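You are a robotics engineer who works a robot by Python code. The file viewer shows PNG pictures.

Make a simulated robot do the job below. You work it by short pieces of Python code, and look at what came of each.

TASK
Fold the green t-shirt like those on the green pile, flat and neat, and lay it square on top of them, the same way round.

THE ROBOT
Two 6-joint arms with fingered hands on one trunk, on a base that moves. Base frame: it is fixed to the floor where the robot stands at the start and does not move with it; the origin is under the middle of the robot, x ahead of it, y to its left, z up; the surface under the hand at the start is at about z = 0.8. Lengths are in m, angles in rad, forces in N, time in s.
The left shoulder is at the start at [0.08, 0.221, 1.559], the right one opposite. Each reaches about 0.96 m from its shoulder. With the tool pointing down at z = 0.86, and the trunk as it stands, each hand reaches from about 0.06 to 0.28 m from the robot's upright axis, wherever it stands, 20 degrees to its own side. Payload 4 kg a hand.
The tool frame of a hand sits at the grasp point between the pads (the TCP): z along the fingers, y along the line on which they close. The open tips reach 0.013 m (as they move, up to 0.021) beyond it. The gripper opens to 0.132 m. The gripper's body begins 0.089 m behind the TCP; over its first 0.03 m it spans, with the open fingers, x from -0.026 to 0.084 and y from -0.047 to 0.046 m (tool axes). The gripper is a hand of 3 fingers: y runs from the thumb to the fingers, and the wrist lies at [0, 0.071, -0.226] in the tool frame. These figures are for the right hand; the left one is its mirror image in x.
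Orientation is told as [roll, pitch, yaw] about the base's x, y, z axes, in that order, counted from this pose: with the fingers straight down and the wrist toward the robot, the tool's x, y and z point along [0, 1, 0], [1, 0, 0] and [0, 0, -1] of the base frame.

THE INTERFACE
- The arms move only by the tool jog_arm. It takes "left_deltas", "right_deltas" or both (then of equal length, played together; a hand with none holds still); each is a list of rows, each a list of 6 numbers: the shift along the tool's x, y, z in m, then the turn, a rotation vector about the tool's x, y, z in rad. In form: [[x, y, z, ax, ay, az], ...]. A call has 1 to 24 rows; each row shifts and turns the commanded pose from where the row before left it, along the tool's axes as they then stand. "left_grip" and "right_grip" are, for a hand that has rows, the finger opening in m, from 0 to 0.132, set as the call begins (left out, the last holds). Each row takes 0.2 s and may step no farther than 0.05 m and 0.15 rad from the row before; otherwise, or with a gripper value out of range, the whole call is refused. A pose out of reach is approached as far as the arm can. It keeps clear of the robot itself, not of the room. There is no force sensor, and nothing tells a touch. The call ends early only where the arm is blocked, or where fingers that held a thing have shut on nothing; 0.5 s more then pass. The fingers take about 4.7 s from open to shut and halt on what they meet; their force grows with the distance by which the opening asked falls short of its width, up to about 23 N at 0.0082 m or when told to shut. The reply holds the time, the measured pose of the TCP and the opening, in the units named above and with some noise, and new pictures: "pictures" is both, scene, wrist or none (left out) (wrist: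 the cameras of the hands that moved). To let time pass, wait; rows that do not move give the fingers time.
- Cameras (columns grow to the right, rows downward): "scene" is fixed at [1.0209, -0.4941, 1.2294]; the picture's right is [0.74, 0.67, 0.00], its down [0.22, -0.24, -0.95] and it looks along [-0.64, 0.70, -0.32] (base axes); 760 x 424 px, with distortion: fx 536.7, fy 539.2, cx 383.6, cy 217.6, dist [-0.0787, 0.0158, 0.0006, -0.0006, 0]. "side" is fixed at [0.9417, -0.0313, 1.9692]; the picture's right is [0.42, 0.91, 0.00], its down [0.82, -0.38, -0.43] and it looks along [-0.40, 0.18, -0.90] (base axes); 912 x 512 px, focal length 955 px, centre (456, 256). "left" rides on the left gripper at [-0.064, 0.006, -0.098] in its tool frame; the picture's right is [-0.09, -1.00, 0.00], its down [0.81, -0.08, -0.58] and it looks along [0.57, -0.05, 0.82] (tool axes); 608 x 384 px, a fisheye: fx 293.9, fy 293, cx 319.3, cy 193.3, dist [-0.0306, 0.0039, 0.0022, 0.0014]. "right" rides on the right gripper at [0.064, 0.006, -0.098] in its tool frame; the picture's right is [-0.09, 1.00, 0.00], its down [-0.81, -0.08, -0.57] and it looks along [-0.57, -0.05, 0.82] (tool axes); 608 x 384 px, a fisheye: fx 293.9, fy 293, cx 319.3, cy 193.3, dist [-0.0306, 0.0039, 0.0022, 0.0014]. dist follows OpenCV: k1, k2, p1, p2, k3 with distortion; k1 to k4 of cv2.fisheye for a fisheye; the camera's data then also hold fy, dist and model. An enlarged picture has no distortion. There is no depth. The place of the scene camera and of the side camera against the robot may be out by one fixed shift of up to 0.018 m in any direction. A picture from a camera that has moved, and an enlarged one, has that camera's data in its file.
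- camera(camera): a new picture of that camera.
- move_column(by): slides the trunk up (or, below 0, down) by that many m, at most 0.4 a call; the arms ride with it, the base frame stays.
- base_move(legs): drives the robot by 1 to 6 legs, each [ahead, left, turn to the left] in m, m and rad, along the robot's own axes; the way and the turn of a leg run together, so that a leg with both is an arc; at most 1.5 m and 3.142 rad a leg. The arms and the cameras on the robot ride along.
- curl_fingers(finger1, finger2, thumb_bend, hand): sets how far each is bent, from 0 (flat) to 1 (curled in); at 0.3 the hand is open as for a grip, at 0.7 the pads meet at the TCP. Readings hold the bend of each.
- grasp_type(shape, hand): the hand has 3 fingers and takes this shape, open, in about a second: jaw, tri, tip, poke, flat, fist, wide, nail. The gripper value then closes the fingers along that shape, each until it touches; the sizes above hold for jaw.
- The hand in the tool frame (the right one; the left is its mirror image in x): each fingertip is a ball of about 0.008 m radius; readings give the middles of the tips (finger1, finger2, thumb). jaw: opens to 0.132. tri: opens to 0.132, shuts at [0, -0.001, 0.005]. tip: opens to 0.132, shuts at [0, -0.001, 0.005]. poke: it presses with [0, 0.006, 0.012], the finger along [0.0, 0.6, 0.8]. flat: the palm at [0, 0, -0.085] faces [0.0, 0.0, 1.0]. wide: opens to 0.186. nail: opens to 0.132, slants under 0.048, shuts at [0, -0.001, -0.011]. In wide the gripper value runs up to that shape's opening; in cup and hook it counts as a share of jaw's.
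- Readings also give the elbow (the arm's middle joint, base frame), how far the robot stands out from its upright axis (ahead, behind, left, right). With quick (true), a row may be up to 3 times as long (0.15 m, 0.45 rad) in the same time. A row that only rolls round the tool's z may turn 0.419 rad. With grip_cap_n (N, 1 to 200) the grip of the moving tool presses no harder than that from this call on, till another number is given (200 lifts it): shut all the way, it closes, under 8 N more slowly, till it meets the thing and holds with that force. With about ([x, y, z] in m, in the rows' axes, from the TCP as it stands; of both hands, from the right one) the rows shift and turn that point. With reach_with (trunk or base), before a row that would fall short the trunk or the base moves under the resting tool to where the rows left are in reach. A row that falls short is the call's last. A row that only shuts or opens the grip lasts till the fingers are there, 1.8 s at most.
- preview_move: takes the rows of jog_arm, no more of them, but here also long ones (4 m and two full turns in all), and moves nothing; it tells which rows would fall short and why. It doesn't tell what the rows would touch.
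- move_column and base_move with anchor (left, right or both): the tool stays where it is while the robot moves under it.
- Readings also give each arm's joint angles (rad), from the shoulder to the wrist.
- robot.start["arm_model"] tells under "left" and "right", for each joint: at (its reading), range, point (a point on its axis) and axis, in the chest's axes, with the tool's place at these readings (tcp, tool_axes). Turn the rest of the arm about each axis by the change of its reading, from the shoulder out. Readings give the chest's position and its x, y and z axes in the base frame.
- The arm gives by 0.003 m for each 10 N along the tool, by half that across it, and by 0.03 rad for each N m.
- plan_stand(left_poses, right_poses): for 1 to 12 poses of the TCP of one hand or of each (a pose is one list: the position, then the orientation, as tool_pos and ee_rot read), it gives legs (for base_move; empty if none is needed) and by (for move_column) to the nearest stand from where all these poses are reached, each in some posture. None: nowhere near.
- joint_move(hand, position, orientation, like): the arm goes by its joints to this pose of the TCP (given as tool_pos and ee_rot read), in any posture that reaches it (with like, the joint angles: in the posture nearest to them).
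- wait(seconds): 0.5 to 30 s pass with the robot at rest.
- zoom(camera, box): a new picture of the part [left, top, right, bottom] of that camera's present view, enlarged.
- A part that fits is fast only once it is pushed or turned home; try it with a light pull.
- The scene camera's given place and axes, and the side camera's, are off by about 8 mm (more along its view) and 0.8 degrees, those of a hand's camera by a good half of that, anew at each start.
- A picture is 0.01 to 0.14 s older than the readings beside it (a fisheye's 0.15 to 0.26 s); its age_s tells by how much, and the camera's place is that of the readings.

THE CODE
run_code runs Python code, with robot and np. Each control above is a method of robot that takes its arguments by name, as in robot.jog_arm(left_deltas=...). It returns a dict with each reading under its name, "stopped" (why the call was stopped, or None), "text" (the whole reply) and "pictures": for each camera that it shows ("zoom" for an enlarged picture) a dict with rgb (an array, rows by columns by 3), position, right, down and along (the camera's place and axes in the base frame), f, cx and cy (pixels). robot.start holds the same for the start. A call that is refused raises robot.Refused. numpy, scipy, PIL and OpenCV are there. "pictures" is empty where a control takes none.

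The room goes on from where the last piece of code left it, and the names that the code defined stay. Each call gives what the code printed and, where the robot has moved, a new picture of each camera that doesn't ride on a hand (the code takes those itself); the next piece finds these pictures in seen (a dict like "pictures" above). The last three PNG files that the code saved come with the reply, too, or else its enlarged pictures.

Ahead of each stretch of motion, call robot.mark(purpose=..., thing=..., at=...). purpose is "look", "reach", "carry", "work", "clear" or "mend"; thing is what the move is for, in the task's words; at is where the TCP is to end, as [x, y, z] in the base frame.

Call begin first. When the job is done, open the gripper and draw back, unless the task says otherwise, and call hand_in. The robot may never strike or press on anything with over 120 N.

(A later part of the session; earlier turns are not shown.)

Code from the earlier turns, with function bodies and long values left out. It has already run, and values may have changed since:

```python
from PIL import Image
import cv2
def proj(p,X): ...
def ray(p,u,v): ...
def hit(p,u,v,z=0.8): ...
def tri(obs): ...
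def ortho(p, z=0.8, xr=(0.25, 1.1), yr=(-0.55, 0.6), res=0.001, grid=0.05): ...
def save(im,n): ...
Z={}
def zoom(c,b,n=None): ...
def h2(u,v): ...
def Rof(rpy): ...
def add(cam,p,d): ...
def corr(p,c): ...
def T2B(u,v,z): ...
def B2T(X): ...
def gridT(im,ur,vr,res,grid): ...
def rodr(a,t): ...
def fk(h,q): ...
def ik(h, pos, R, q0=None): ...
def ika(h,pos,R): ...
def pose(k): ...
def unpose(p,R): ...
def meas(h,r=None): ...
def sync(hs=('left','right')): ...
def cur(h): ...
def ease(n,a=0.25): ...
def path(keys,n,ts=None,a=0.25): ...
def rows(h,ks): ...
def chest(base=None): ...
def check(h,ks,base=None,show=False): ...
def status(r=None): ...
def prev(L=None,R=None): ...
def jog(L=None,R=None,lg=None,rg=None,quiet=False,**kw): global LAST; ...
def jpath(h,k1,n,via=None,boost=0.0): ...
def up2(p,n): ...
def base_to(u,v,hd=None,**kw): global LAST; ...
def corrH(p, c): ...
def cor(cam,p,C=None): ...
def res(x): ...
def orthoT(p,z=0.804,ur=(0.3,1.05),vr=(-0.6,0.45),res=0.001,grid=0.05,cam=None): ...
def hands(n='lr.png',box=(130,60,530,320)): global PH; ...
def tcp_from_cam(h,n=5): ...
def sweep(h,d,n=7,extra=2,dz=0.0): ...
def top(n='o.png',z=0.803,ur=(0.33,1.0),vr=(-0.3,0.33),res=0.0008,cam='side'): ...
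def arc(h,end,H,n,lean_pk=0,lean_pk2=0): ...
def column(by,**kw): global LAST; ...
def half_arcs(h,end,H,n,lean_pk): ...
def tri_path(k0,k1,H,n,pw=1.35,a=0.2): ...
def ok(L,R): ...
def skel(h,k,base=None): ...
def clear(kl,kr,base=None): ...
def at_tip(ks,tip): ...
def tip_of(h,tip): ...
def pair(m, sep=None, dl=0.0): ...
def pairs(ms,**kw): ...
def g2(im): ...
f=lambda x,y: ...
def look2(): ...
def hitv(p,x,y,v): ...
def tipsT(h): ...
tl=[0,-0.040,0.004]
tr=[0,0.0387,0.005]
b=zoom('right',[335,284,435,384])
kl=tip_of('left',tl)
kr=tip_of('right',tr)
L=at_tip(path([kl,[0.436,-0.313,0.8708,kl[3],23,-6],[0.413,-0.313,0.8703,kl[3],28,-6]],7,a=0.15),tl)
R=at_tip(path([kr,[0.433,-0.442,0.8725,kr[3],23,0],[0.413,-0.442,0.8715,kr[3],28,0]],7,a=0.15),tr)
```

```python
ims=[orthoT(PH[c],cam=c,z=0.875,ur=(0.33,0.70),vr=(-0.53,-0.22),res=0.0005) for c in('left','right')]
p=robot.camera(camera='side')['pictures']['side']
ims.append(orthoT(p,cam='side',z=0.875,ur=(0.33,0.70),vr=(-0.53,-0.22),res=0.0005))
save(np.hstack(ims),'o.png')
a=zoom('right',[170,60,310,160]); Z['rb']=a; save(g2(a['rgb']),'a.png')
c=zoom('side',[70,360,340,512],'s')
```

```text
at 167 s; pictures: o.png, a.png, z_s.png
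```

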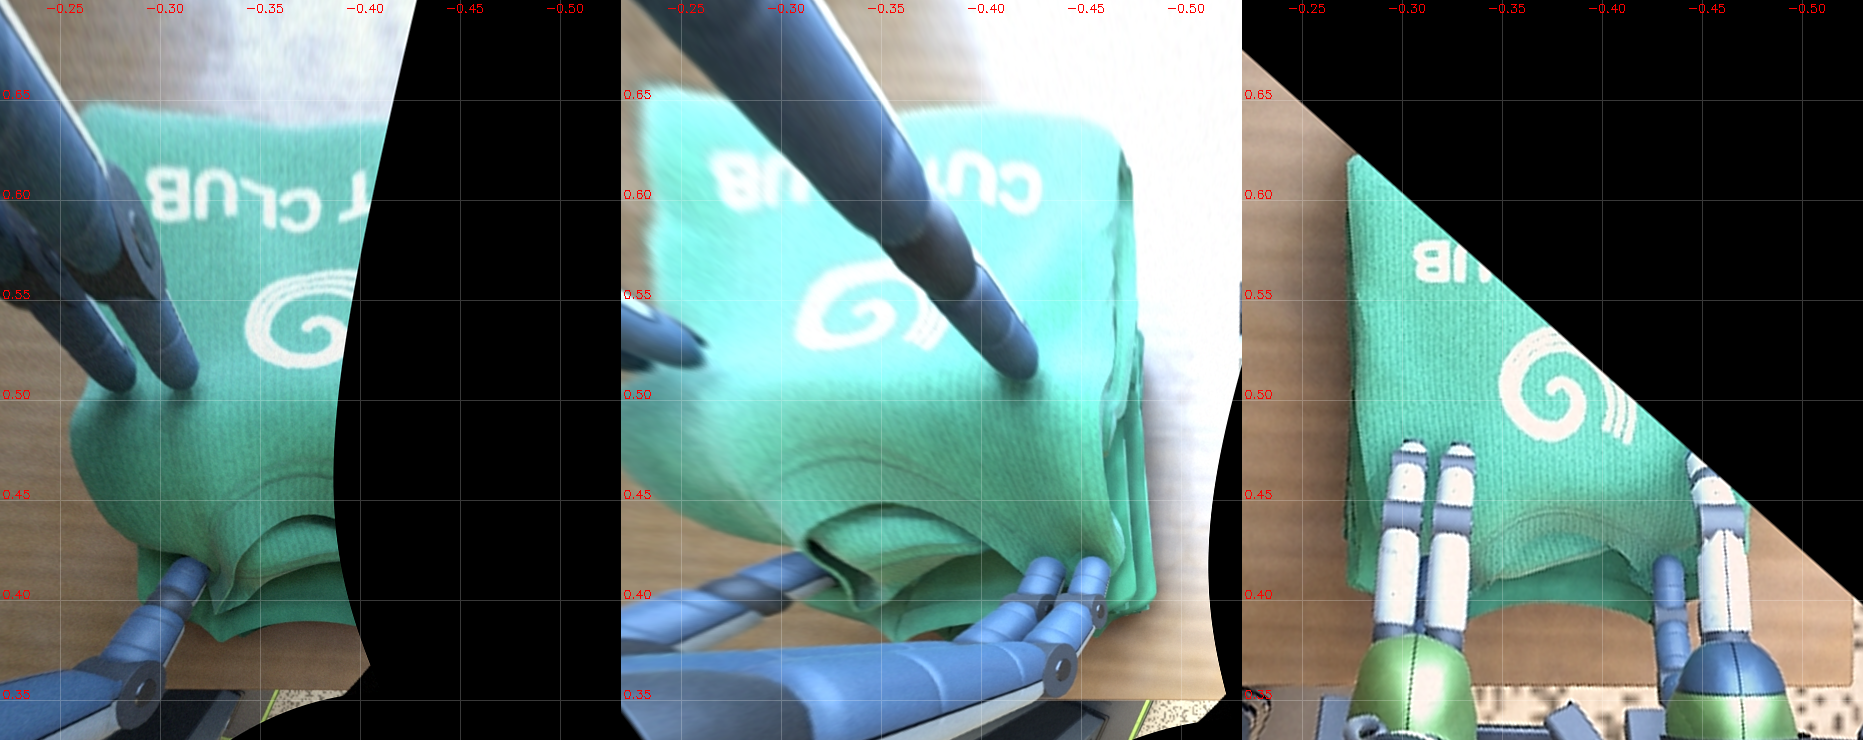

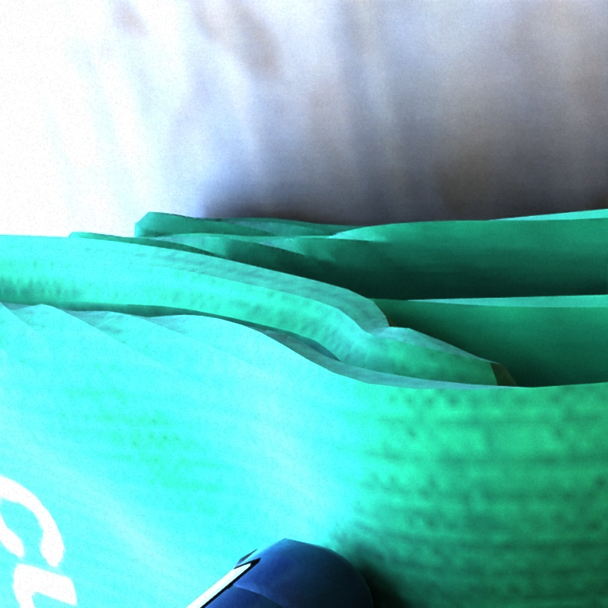

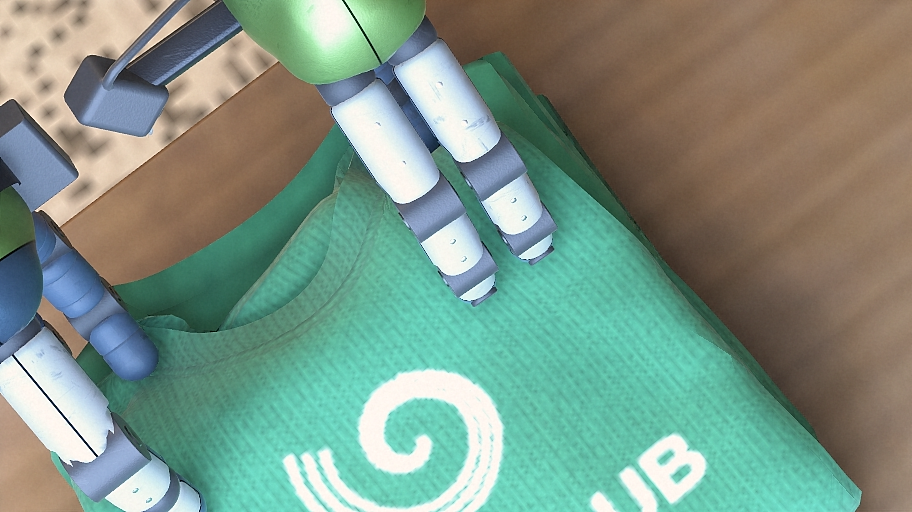

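```python
import os,glob
print(os.getcwd()); fs=sorted(glob.glob('*.png'),key=os.path.getmtime); print(len(fs),fs[:400])
print(list(Z.keys()))
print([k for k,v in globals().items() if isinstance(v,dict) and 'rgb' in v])
s=robot.start['pictures']['side']
save(orthoT(s,cam='side',z=0.803,ur=(0.3,1.05),vr=(-0.55,0.4),res=0.001),'o.png')
```

```text
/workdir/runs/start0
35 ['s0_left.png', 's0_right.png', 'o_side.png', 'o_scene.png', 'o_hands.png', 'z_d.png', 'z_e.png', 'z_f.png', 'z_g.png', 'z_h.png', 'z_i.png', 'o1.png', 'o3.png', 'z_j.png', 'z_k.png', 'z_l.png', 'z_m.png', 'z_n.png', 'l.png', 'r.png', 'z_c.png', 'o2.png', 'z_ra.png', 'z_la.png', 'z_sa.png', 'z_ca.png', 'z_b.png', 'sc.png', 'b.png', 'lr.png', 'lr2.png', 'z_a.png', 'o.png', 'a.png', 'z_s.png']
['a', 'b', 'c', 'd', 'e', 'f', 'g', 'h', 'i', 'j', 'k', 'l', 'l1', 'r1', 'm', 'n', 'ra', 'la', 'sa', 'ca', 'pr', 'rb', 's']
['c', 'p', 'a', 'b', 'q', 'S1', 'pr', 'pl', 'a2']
at 167 s; pictures: o.png
```

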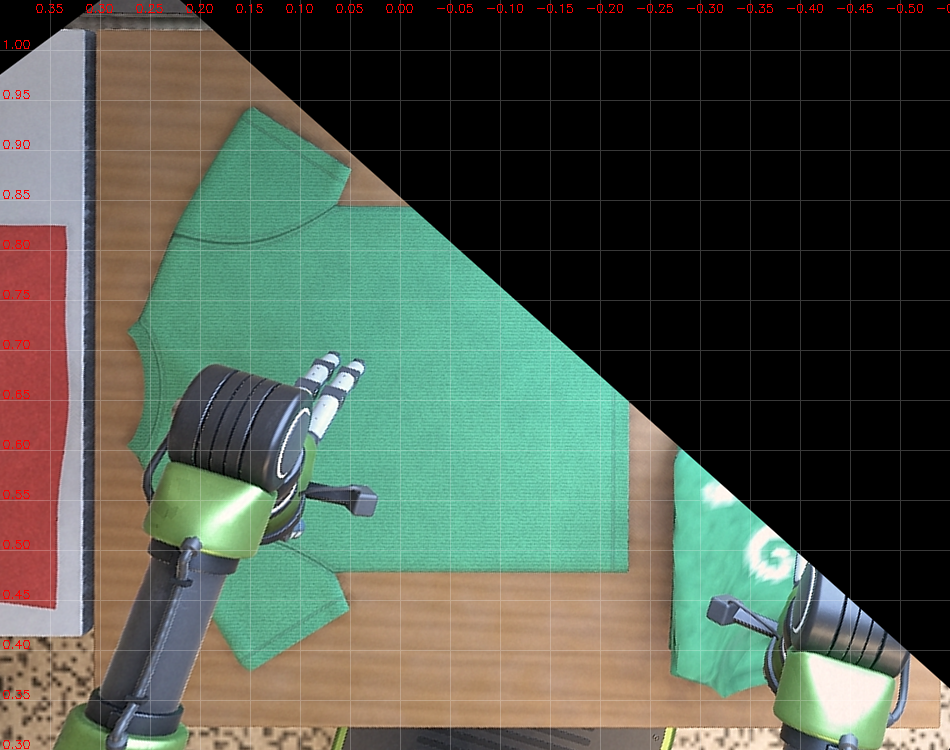

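```python
def mont(names,n,h=420):
    ims=[]
    for f in names:
        im=Image.open(f).convert('RGB'); im=im.resize((int(im.width*h/im.height),h)); a=np.array(im); cv2.putText(a,f,(5,20),0,0.7,(255,0,0),2); ims.append(a)
    rows_=[ims[i:i+3] for i in range(0,len(ims),3)]
    Wd=max(sum(x.shape[1] for x in r) for r in rows_)
    save(np.vstack([np.pad(np.hstack(r),((0,0),(0,Wd-sum(x.shape[1] for x in r)),(0,0))) for r in rows_]),n)
mont(['z_j.png','z_k.png','z_l.png','z_m.png','z_n.png','l.png'],'m1.png')
mont(['r.png','z_c.png','o2.png','z_ra.png','z_la.png','z_sa.png','z_ca.png','z_b.png'],'m2.png')
```

```text
at 167 s; pictures: m1.png, m2.png
```

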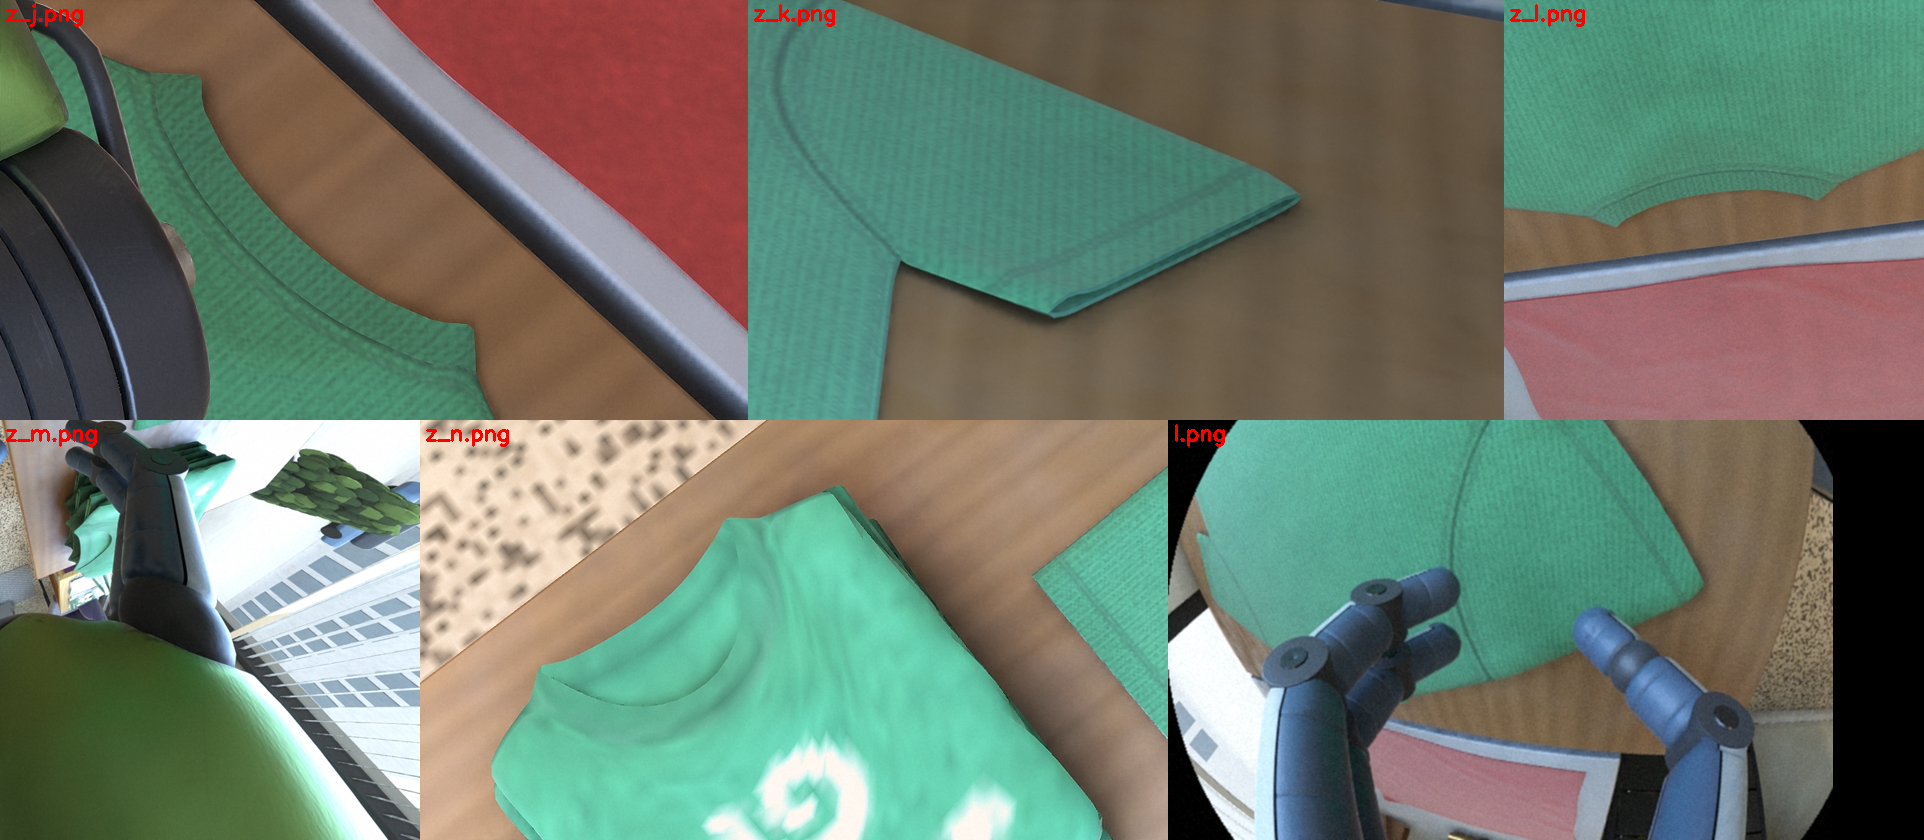

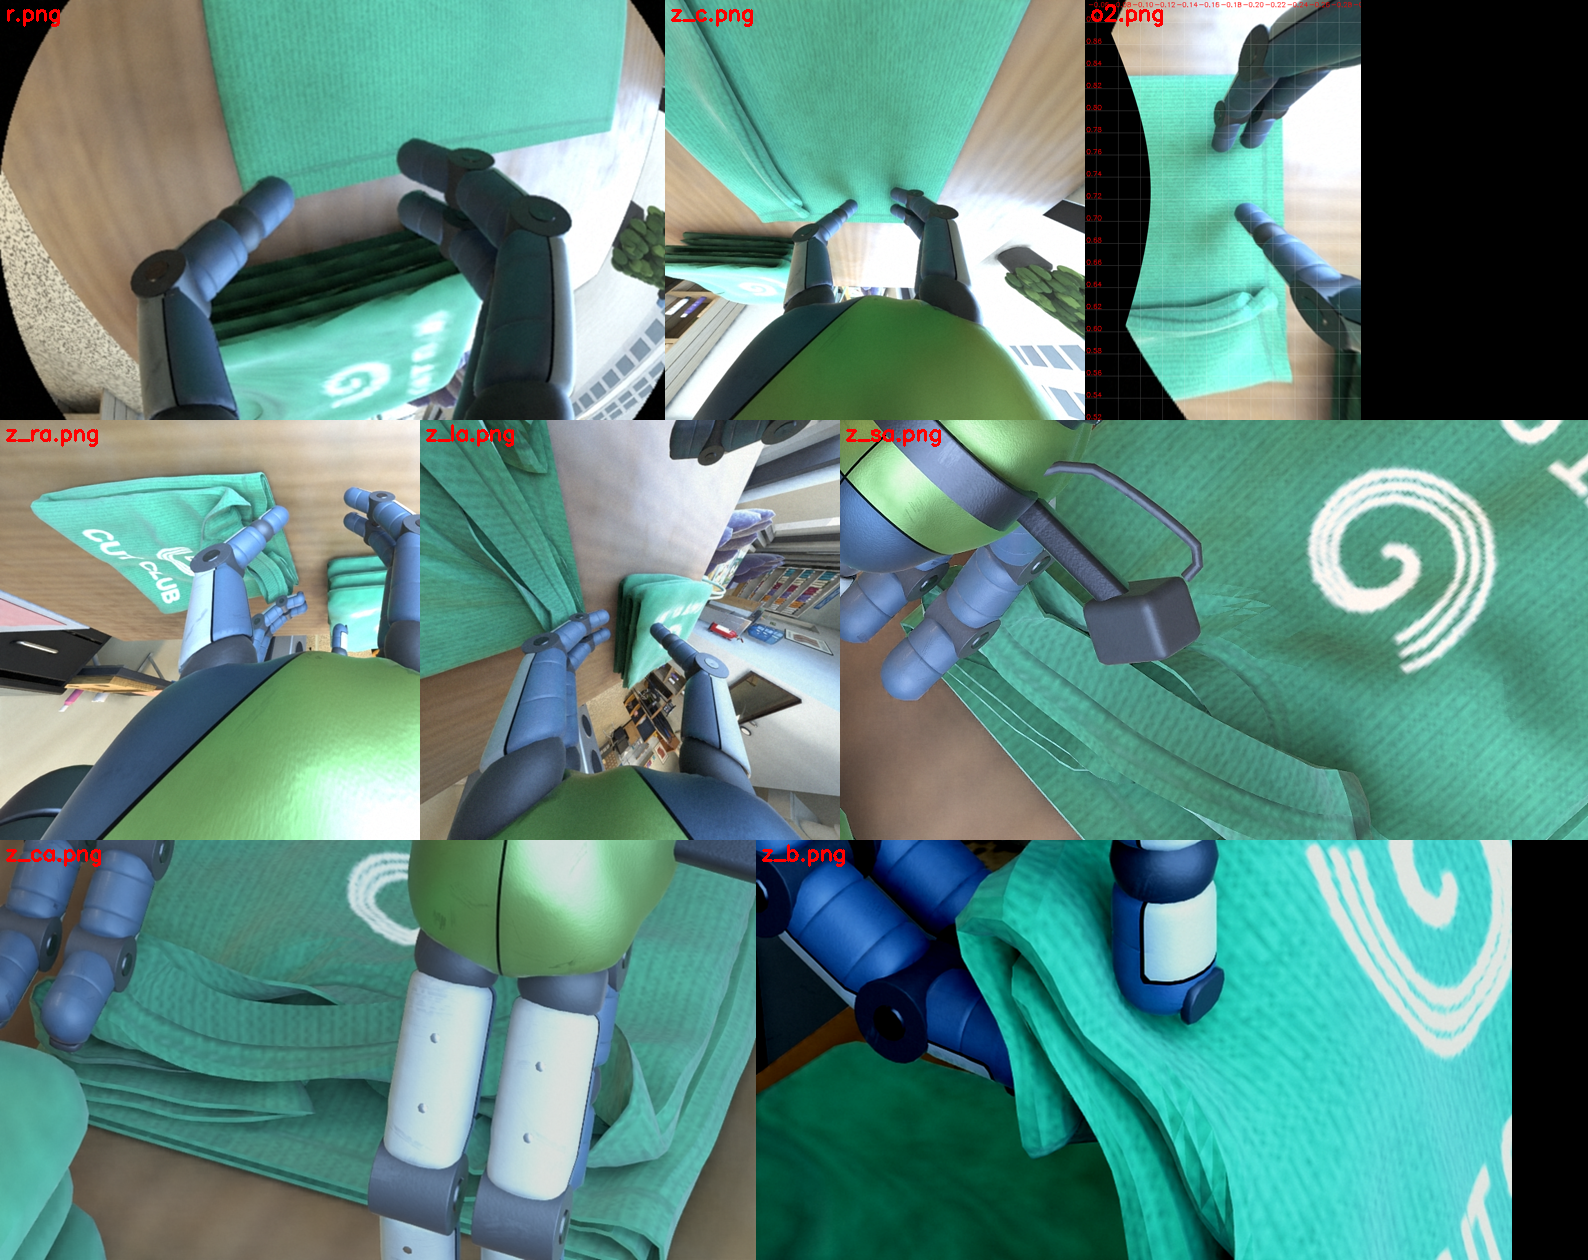

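```python
a=zoom('scene',[150,385,240,424]); save(a['rgb'],'a.png')
b=zoom('side',[200,370,330,500]); save(b['rgb'],'b.png')
c=zoom('right',[215,85,295,145]); save(g2(c['rgb']),'c.png')
```

```text
at 167 s; pictures: a.png, b.png, c.png
```

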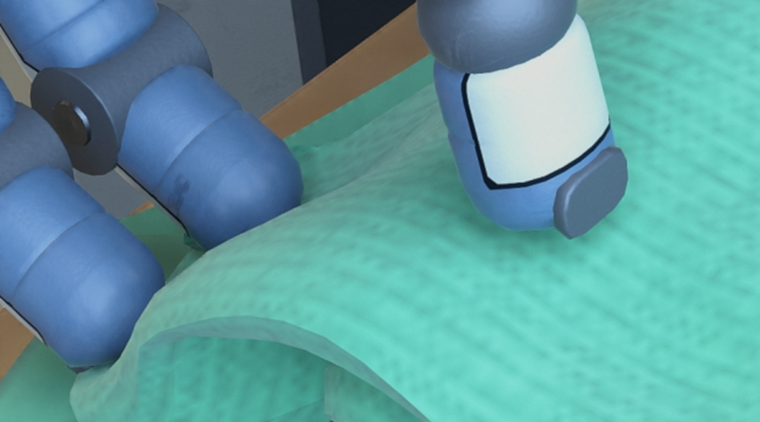

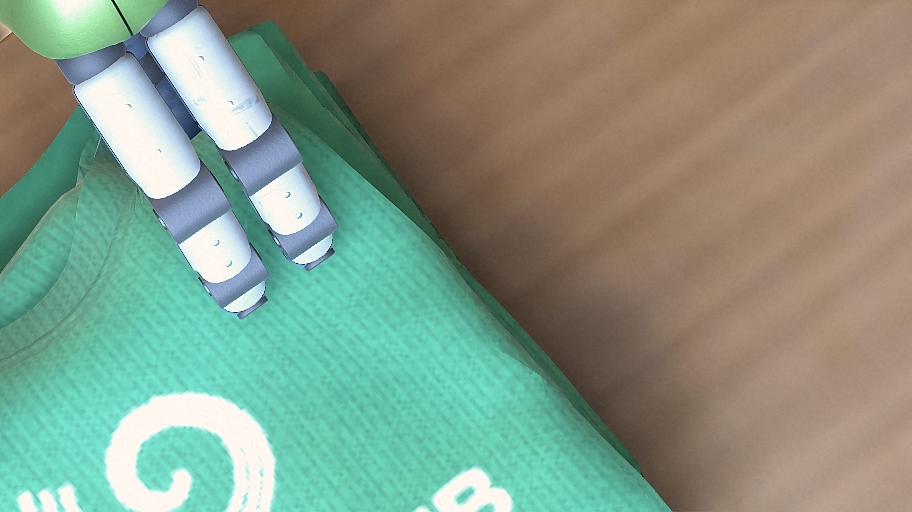

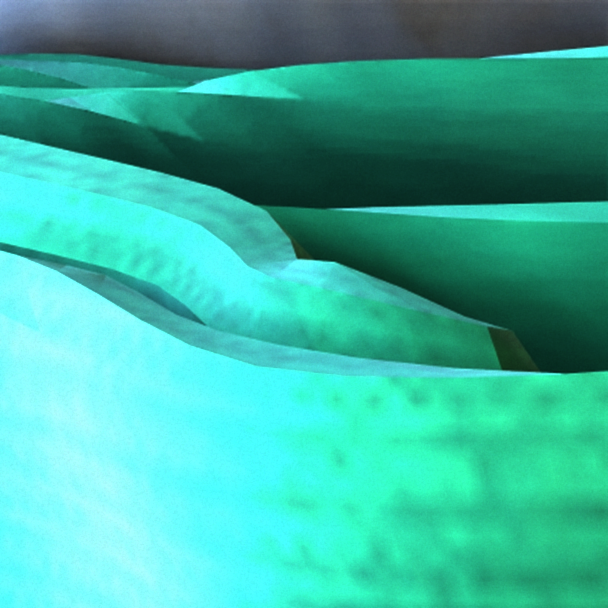

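```python
P=[(0.61,0.875,-25),(0.585,0.885,0),(0.50,1.03,5),(0.42,1.09,10),(0.35,1.09,10),(0.35,1.03,0),(0.48,0.93,-10),(0.585,0.888,-20)]
for yaw in (0,-180):
    print('left',yaw,check('left',np.array([[u,-0.302,z,yaw,l,-6] for u,z,l in P])))
print('right',check('right',np.array([[u,-0.443,z,180,l,6] for u,z,l in P])))
print([clear([u,-0.302,z,-180,l,-6],[u,-0.443,z,180,l,6]) for u,z,l in P])
```

```text
left 0 [-0.56, 0.26, -0.05, -0.08, 0.01, 0.12, 0.09, -0.15]
left -180 [0.54, 0.97, 0.51, 0.25, 0.1, 0.24, 0.68, 0.86]
right [0.14, 0.36, 0.31, 0.23, 0.14, 0.3, 0.28, 0.16]
[(0.065, 2, 2), (0.065, 2, 2), (0.064, 2, 1), (0.047, 2, 1), (0.015, 2, 1), (0.033, 2, 1), (0.065, 2, 2), (0.065, 2, 2)]
at 167 s; pictures: none, as the robot has not moved
```

```python
kl=cur('left'); kr=cur('right'); kr[3]=kr[3]%360; print(kl.round(3),kr.round(3))
tn=[0,0.0387,0.005]   # near (two-finger) tips at opening 0.062
for l in(-25,-30,-35):
    a=at_tip([[0.592,-0.304,0.882,-180,l,-4]],tn); b=at_tip([[0.592,-0.441,0.882,180,l,4]],tn)
    check('left',a,show=True); check('right',b,show=True); print(clear(a[0],b[0]))
for yw in (175,170):
    check('right',at_tip([[0.592,-0.441,0.882,yw,-35,4]],tn),show=True)
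print(robot.start['arm_model']['right']['joints'] if 'joints' in robot.start['arm_model']['right'] else robot.start['arm_model']['right'])
```

```text
[ 0.446 -0.313  0.893 -0.761 28.    -6.   ] [  0.445  -0.443   0.894 179.239  28.      0.   ]
[   0.629   -0.304    0.87  -180.     -25.      -4.   ] [-0.38  0.41  0.    0.85 -0.17 -1.05 -2.23] 0.37
[  0.629  -0.441   0.87  180.    -25.      4.   ] [-0.19  0.64  0.    0.44  0.15 -0.85  2.86] 0.05
(0.046, 2, 2)
[   0.628   -0.304    0.867 -180.     -30.      -4.   ] [-0.35  0.48  0.    0.71 -0.1  -1.03 -2.28] 0.22
[  0.628  -0.441   0.867 180.    -30.      4.   ] None -0.14
None
[   0.627   -0.304    0.864 -180.     -35.      -4.   ] [-0.33  0.59  0.    0.49 -0.03 -0.98 -2.33] 0.07
[  0.627  -0.441   0.864 180.    -35.      4.   ] None -0.33
None
[  0.626  -0.445   0.864 175.    -35.      4.   ] None -0.33
[  0.626  -0.448   0.864 170.    -35.      4.   ] None -0.33
{'at': [-0.00035, 0.67632, 0.0, 0.65293, -0.00122, -2.02388, 0.0], 'range': [[-1.8675, 1.8675], [-1.15192, 2.16421], [0.0, 0.0], [0.03491, 2.56563], [-2.86234, 2.86234], [-2.00713, 2.00713], [-3.00197, 3.00197]], 'point': [[0.074, -0.2208, 0.104], [0.0744, -0.2208, 0.0004], [0.1451, -0.2208, -0.0871], [0.3397, -0.2208, -0.2673], [0.4371, -0.2207, -0.33], [0.6631, -0.2207, -0.3849], [0.6185, -0.2208, -0.4388]], 'axis': [[0.0036, 0.0, -1.0], [0.0003, -1.0, 0.0], [0.0, 0.0, 0.0], [0.0003, -1.0, 0.0], [0.9718, 0.0003, -0.2358], [0.0006, -1.0, 0.0011], [-0.6373, -0.0012, -0.7706]], 'slides': [False, False, False, False, False, False, False], 'tcp': [0.594, -0.221, -0.611], 'tool_axes': [[-0.0006, 1.0, -0.0011], [1.0, 0.0006, 0.0071], [0.0071, -0.0011, -1.0]]}
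at 167 s; pictures: none, as the robot has not moved
```

```python
PL=[at_tip([[0.592,-0.304,0.882,-180,-33,-4]],tn)[0],[0.60,-0.304,0.885,-180,-5,-4],[0.43,-0.304,1.09,-180,10,-6],[0.35,-0.304,1.09,-180,12,-6],[0.35,-0.304,1.03,-180,3,-6],[0.48,-0.304,0.93,-180,-10,-6]]
PR=[np.array([k[0],-0.441,k[2],180,k[4],-k[5]]) for k in PL]
res=[]
for bu in np.arange(0.10,0.27,0.02):
    for bv in np.arange(-0.45,-0.04,0.04):
        for hd in range(-40,21,10):
            b=(bu,bv,hd,1.5746)
            try:
                m=check('left',PL,b)+check('right',PR,b)
            except Exception as e:
                print(e); raise
            res.append((min(m),round(bu,2),round(bv,2),hd,m))
res.sort(key=lambda x:-x[0])
for r in res[:15]: print(r)
```

```text
(0.09, np.float64(0.12), np.float64(-0.37), 0, [0.17, 0.36, 0.15, 0.09, 0.23, 0.44, 0.16, 0.35, 0.14, 0.09, 0.23, 0.42])
(0.08, np.float64(0.14), np.float64(-0.37), 0, [0.18, 0.39, 0.13, 0.09, 0.22, 0.48, 0.17, 0.37, 0.12, 0.08, 0.22, 0.46])
(0.08, np.float64(0.16), np.float64(-0.37), 0, [0.2, 0.42, 0.11, 0.09, 0.22, 0.53, 0.19, 0.4, 0.1, 0.08, 0.21, 0.51])
(0.08, np.float64(0.18), np.float64(-0.37), 0, [0.21, 0.45, 0.09, 0.09, 0.21, 0.58, 0.2, 0.43, 0.09, 0.08, 0.21, 0.56])
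(0.08, np.float64(0.18), np.float64(-0.09), -20, [0.12, 0.89, 0.24, 0.08, 0.21, 0.66, 0.08, 0.31, 0.18, 0.11, 0.26, 0.36])
(0.07, np.float64(0.1), np.float64(-0.37), 0, [0.07, 0.34, 0.17, 0.1, 0.25, 0.4, 0.08, 0.32, 0.17, 0.09, 0.24, 0.39])
(0.07, np.float64(0.14), np.float64(-0.41), 10, [0.1, 0.25, 0.14, 0.07, 0.22, 0.3, 0.25, 0.5, 0.12, 0.11, 0.24, 0.64])
(0.06, np.float64(0.14), np.float64(-0.37), -10, [0.17, 0.38, 0.08, 0.07, 0.2, 0.51, 0.06, 0.36, 0.18, 0.11, 0.25, 0.42])
(0.06, np.float64(0.14), np.float64(-0.33), -10, [0.26, 0.52, 0.13, 0.12, 0.24, 0.65, 0.09, 0.23, 0.13, 0.06, 0.21, 0.28])
(0.06, np.float64(0.16), np.float64(-0.41), 10, [0.11, 0.26, 0.11, 0.06, 0.2, 0.33, 0.26, 0.54, 0.11, 0.12, 0.24, 0.62])
(0.06, np.float64(0.16), np.float64(-0.37), -10, [0.18, 0.41, 0.06, 0.08, 0.2, 0.57, 0.18, 0.38, 0.15, 0.1, 0.24, 0.46])
(0.06, np.float64(0.16), np.float64(-0.37), 10, [0.19, 0.4, 0.16, 0.11, 0.25, 0.48, 0.17, 0.39, 0.06, 0.07, 0.19, 0.54])
(0.06, np.float64(0.22), np.float64(-0.13), -10, [0.24, 0.91, 0.22, 0.06, 0.19, 0.65, 0.06, 0.27, 0.06, 0.06, 0.18, 0.4])
(0.05, np.float64(0.12), np.float64(-0.41), 0, [0.09, 0.23, 0.1, 0.05, 0.19, 0.29, 0.14, 0.47, 0.2, 0.14, 0.28, 0.55])
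(0.05, np.float64(0.14), np.float64(-0.37), 10, [0.05, 0.37, 0.19, 0.12, 0.26, 0.44, 0.16, 0.36, 0.07, 0.06, 0.19, 0.48])
at 167 s; pictures: none, as the robot has not moved
```

```python
b=(0.195,-0.095,-20,1.5746)
PL[3][4]=16; PR[3][4]=16
print(check('left',PL,b),check('right',PR,b))
kl=cur('left'); kr=cur('right'); kr[3]%=360
L=path([kl,kl+[-0.004,0.002,0.018,0,-2,0],[0.455,-0.292,0.95,-25,14,-4]],5)
R=path([kr,kr+[-0.002,0,0.018,0,-2,0],[0.475,-0.468,0.95,176,12,3]],5)
print([clear(a,b_) for a,b_ in zip(L,R)])
if ok(L,R):
    robot.mark(purpose='mend',thing='green t-shirt: take it by the fold so the tucked hem drops out',at=[float(x) for x in T2B(0.62,-0.372,0.87)])
    jog(L,R)
    base_to(0.195,-0.095,-20)
    look2(); c=zoom('side',[70,360,340,512],'s')
```

```text
[0.23, 0.9, 0.2, 0.05, 0.18, 0.64] [0.11, 0.31, 0.16, 0.12, 0.24, 0.37]
[(0.017, 6, 4), (0.023, 6, 4), (0.036, 6, 4), (0.056, 6, 4), (0.074, 6, 4)]
left_deltas 5 step 0.0215 0.163 min margin 0.03
right_deltas 5 step 0.0184 0.083 min margin 0.59
every row is in reach
at 167 s; pictures: scene, side
```

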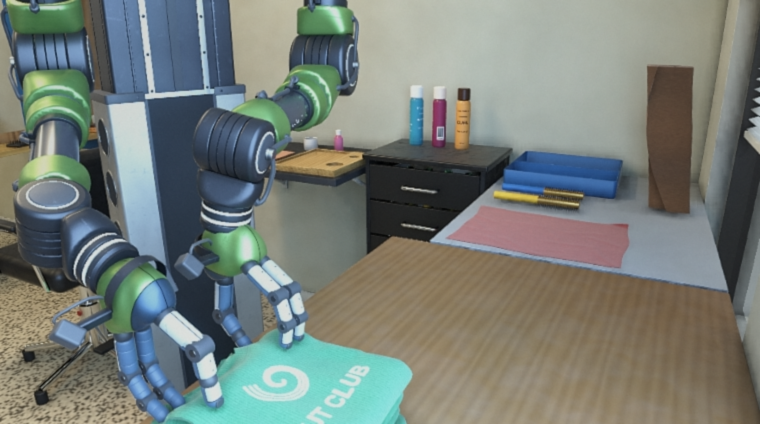

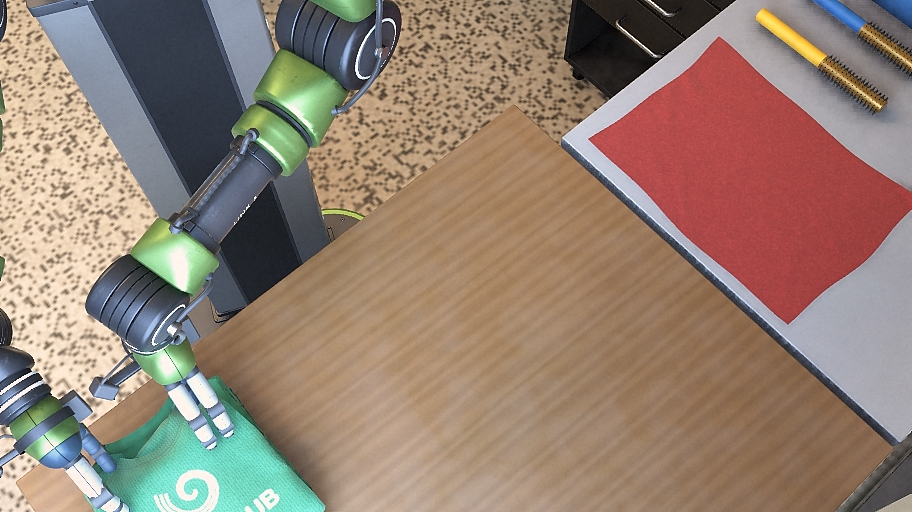

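```python
L=path([kl,kl+[-0.004,0.002,0.02,-3,-1,0],[0.455,-0.27,0.945,-50,20,-10],[0.475,-0.262,0.95,-115,8,-14],[0.50,-0.285,0.935,-180,-5,-12]],16,ts=[0,0.12,0.38,0.68,1],a=0.2)
R=path([kr,kr+[-0.002,0,0.02,0,-1,0],[0.475,-0.47,0.945,178,14,6],[0.50,-0.475,0.945,177,4,8],[0.525,-0.468,0.94,176,-5,8]],16,ts=[0,0.12,0.38,0.68,1],a=0.2)
print([clear(a,b_) for a,b_ in zip(L,R)])
print(check('left',L),check('right',R))
rl=np.array(rows('left',L)); print(np.linalg.norm(rl[:,3:],axis=1).round(2))
print(robot.preview_move(left_deltas=rows('left',L),right_deltas=rows('right',R))['text'][:600])
```

```text
[(0.014, 6, 4), (0.015, 6, 4), (0.017, 6, 4), (0.04, 6, 4), (0.083, 6, 4), (0.097, 2, 2), (0.094, 2, 2), (0.092, 2, 1), (0.091, 2, 1), (0.092, 2, 1), (0.094, 2, 1), (0.098, 2, 1), (0.104, 2, 1), (0.11, 2, 1), (0.114, 2, 1), (0.116, 2, 1)]
[0.55, 0.51, 0.45, 0.32, 0.16, 0.03, -0.03, -0.04, -0.0, 0.08, 0.19, 0.33, 0.5, 0.66, 0.77, 0.81] [0.7, 0.69, 0.68, 0.71, 0.75, 0.76, 0.68, 0.6, 0.54, 0.49, 0.43, 0.38, 0.34, 0.3, 0.27, 0.26]
[0.   0.02 0.05 0.16 0.26 0.28 0.25 0.27 0.28 0.27 0.26 0.26 0.25 0.23 0.17 0.06]
left hand would fall short: row 7, 8, 9 (row 7: joint 5 at its end (1 is at the shoulder); short by 0.003 m and 0.07 rad; another posture of the arm reaches the last pose; with reach_with the robot looks for a place from which the rows are in reach)
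left fingertips at the last pose, as now bent (base frame): [[0.52, -0.131, 0.931], [0.528, -0.153, 0.936], [0.599, -0.119, 0.928]]
right fingertips at the last pose, as now bent (base frame): [[0.602, -0.318, 0.936], [0.597, -0.295, 0.94], [0.676, -0.289, 0.932]]
at 167 s; pictures: scene, side
```

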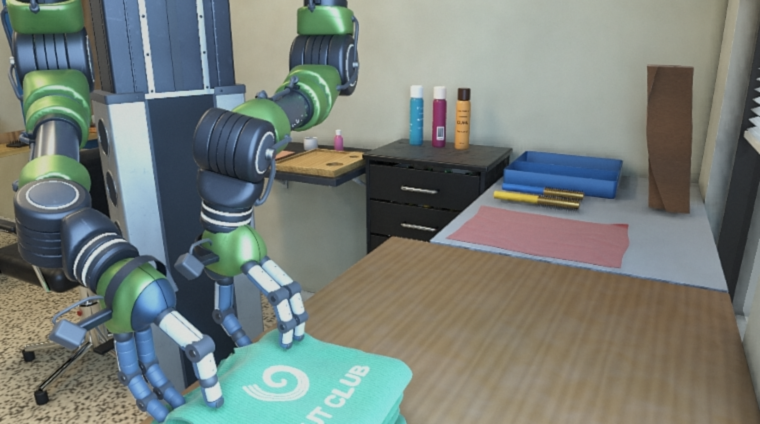

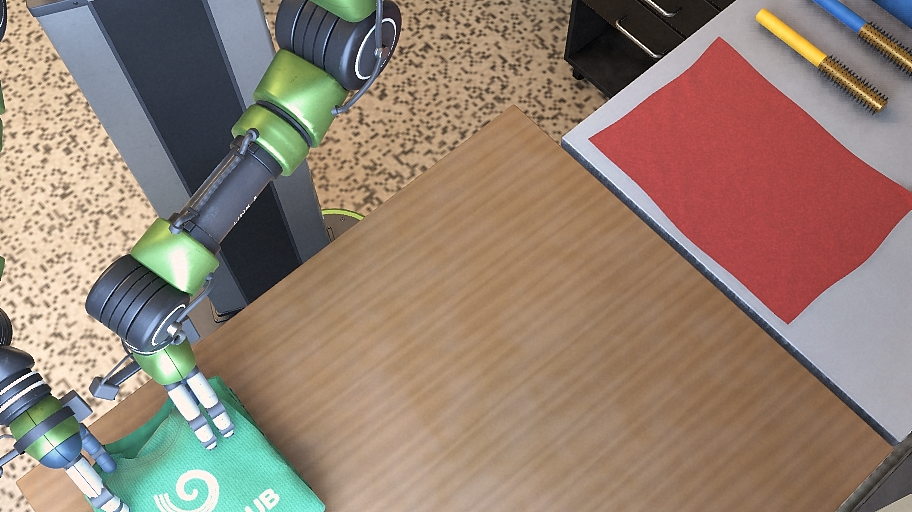

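```python
L=path([kl,kl+[-0.004,0.002,0.02,-3,0,0],[0.455,-0.275,0.945,-50,27,-17],[0.475,-0.265,0.948,-115,15,-19],[0.50,-0.285,0.935,-180,-5,-12]],16,ts=[0,0.12,0.38,0.68,1],a=0.2)
print(min(clear(a,b_) for a,b_ in zip(L,R)),check('left',L))
t=robot.preview_move(left_deltas=rows('left',L),right_deltas=rows('right',R))['text']; print(t[:200])
if t.startswith('every'):
    robot.mark(purpose='mend',thing='green t-shirt: take it by the fold so the tucked hem drops out',at=[float(x) for x in T2B(0.62,-0.372,0.87)])
    jog(L,R,quick=True)
    look2(); c=zoom('side',[70,360,340,512],'s')
```

```text
(0.014, 6, 4) [0.55, 0.51, 0.46, 0.36, 0.26, 0.18, 0.13, 0.1, 0.12, 0.18, 0.29, 0.41, 0.55, 0.69, 0.78, 0.81]
every row is in reach
left fingertips at the last pose, as now bent (base frame): [[0.519, -0.131, 0.931], [0.528, -0.153, 0.936], [0.598, -0.119, 0.928]]
right fingertips at the last pose, as now ben
t 170.5 stopped None base [ 0.154 -0.094] -24.4 cz 1.5746
  left [ 0.4998 -0.2864  0.9356] [179.9  -5.1 -12.1] err mm [-0.2 -1.4  0.6] w 0.0618 tips [[0.0387, 0.0049], [0.0379, 0.0045], [-0.0399, 0.0049]] q [-0.742, -0.12, 0.0, 1.698, -0.522, -1.19, -1.792]
  right [ 0.524  -0.4701  0.9396] [176.2  -4.9   8. ] err mm [-1.  -2.1 -0.4] w 0.062 tips [[0.0391, 0.0051], [0.0391, 0.0056], [-0.0399, 0.0038]] q [0.028, -0.017, 0.0, 1.613, 0.356, -1.082, 2.728]
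at 170 s; pictures: scene, side, lr2.png, z_a.png, z_s.png
```

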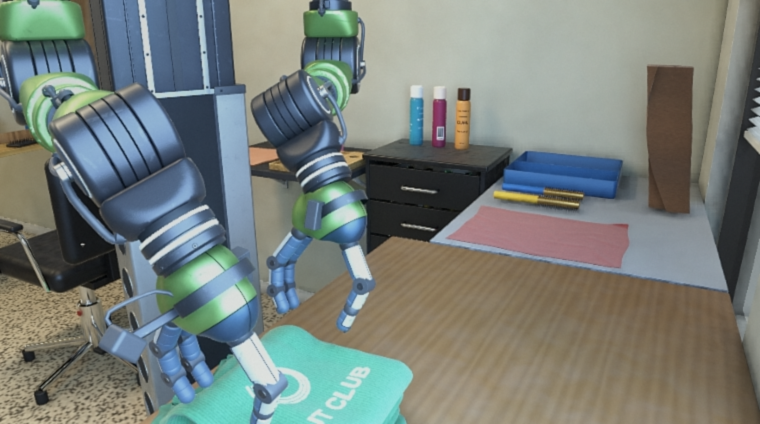

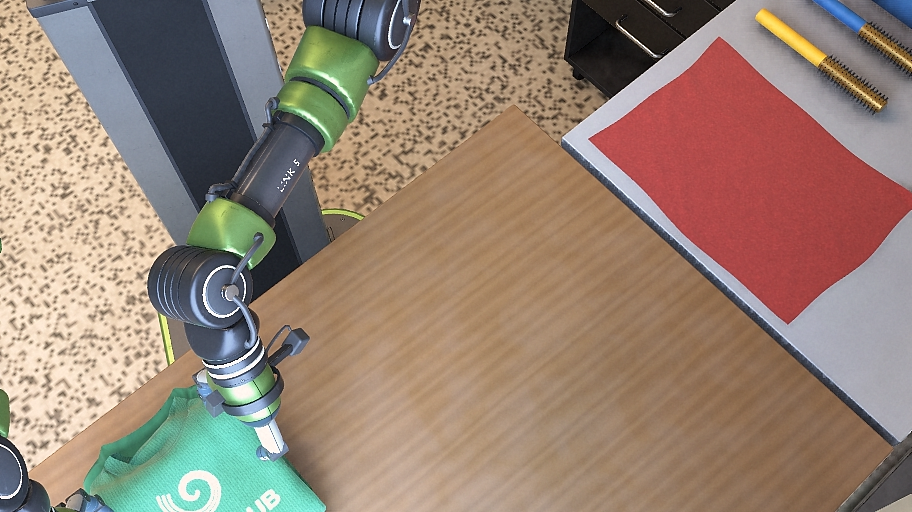

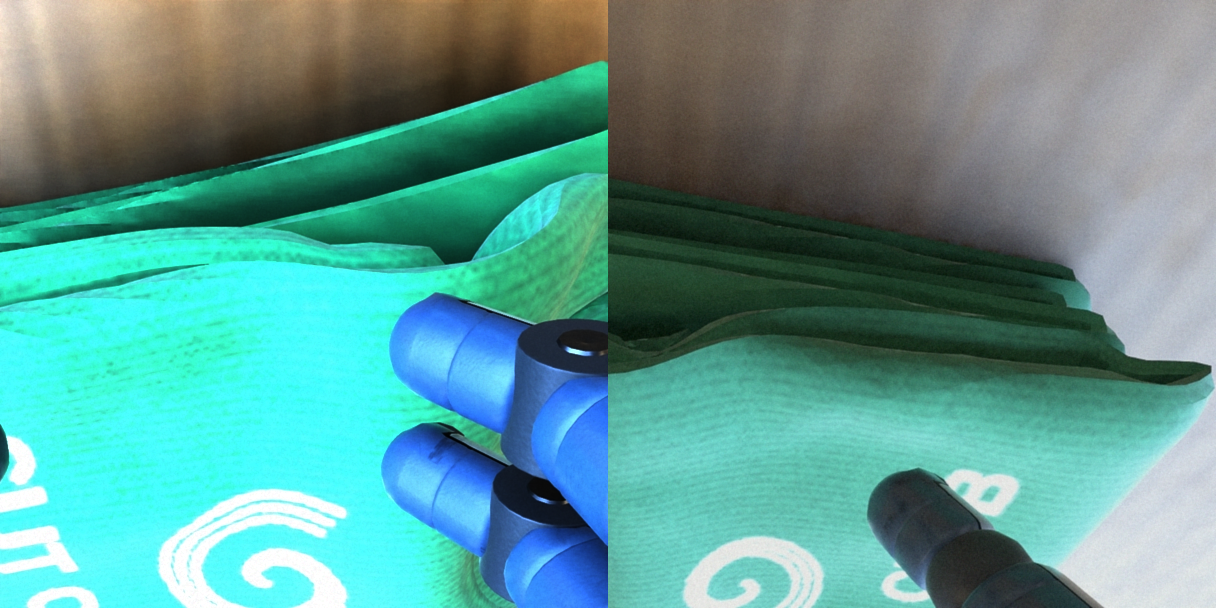

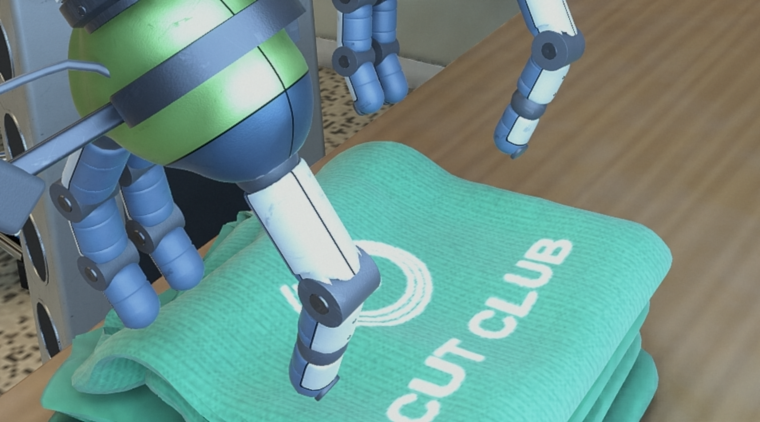

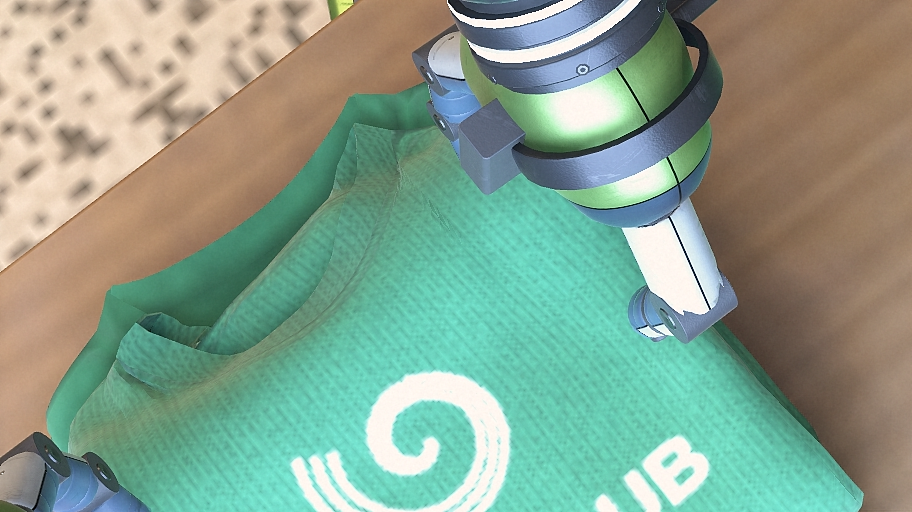

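```python
hands(box=(30,0,580,384))
a=zoom('left',[170,40,330,200]); Z['lb']=a
def br(x,g=0.55): return (255*(x/255.)**g).astype(np.uint8)
b=zoom('right',[330,50,470,190]); Z['rb']=b
save(np.hstack([br(a['rgb']),b['rgb']]),'a.png')
c=zoom('scene',[150,385,240,424]); save(c['rgb'],'b.png')
```

```text
at 170 s; pictures: lr.png, a.png, b.png
```

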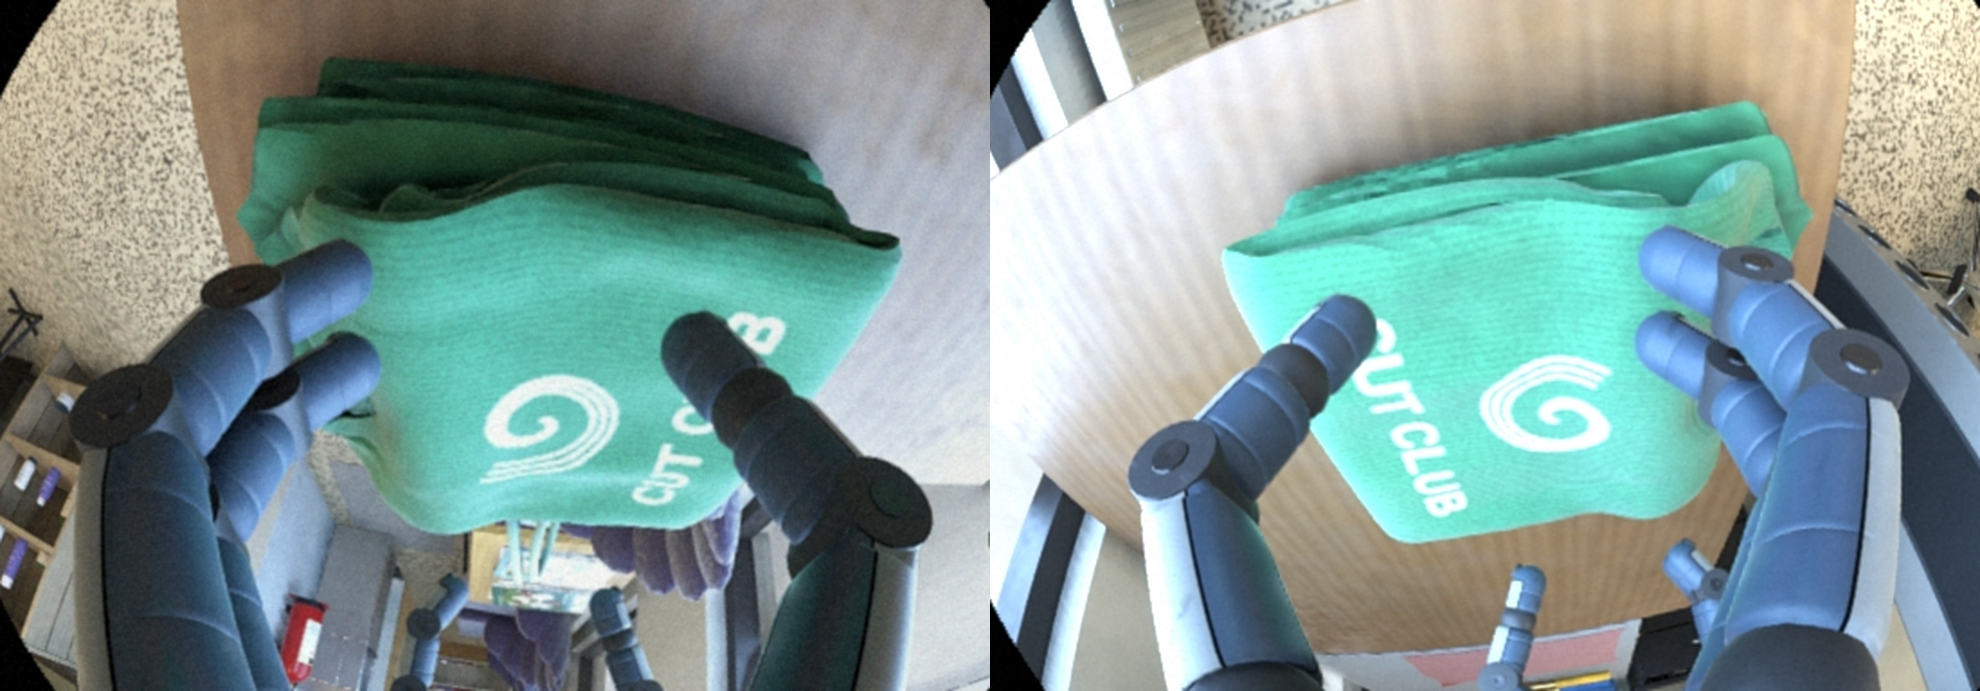

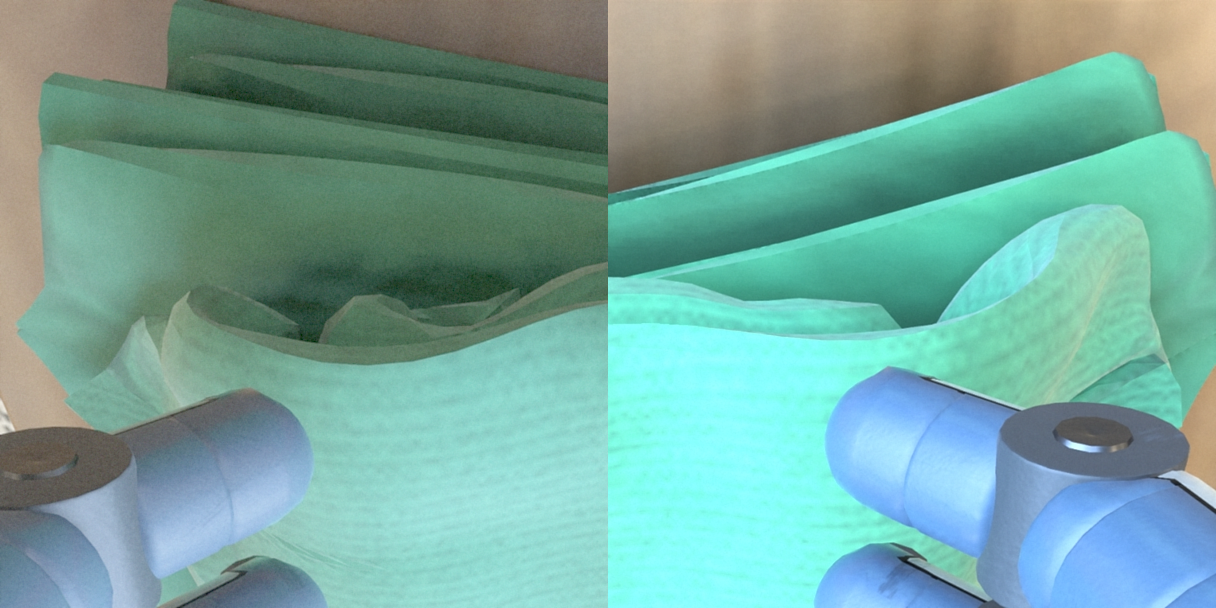

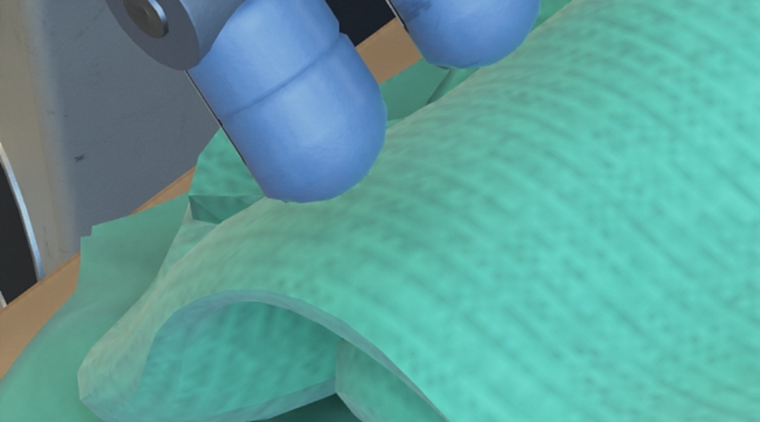

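```python
base_to(0.195,-0.095,-20)
kl=cur('left'); kr=cur('right'); kl[3]=(kl[3]%360)-360; kr[3]%=360
print(kl.round(3),kr.round(3))
hands(box=(30,0,580,384))
ims=[orthoT(PH[c],cam=c,z=0.882,ur=(0.33,0.70),vr=(-0.53,-0.22),res=0.0005) for c in('left','right')]
p=robot.camera(camera='scene')['pictures']['scene']
ims.append(orthoT(p,cam='scene',z=0.882,ur=(0.33,0.70),vr=(-0.53,-0.22),res=0.0005))
save(np.hstack(ims),'o.png')
```

```text
leg [0.039 0.014 0.076]
t 172.3 stopped None base [ 0.193 -0.104] -19.8 cz 1.5746
  left [ 0.5533 -0.2597  0.9359] [-175.5   -3.9  -12.4] err mm [0. 0. 0.] w 0.0618 tips [[0.0387, 0.0049], [0.0379, 0.0045], [-0.0399, 0.0049]] q [-0.745, -0.124, 0.0, 1.7, -0.529, -1.192, -1.785]
  right [ 0.5914 -0.4419  0.9405] [-179.5   -5.3    7.6] err mm [0. 0. 0.] w 0.062 tips [[0.0391, 0.0051], [0.0391, 0.0056], [-0.0399, 0.0038]] q [0.028, -0.019, 0.0, 1.616, 0.356, -1.084, 2.728]
[   0.553   -0.26     0.936 -175.476   -3.852  -12.424] [  0.591  -0.442   0.94  180.482  -5.335   7.633]
at 172 s; pictures: scene, side, lr.png, o.png
```

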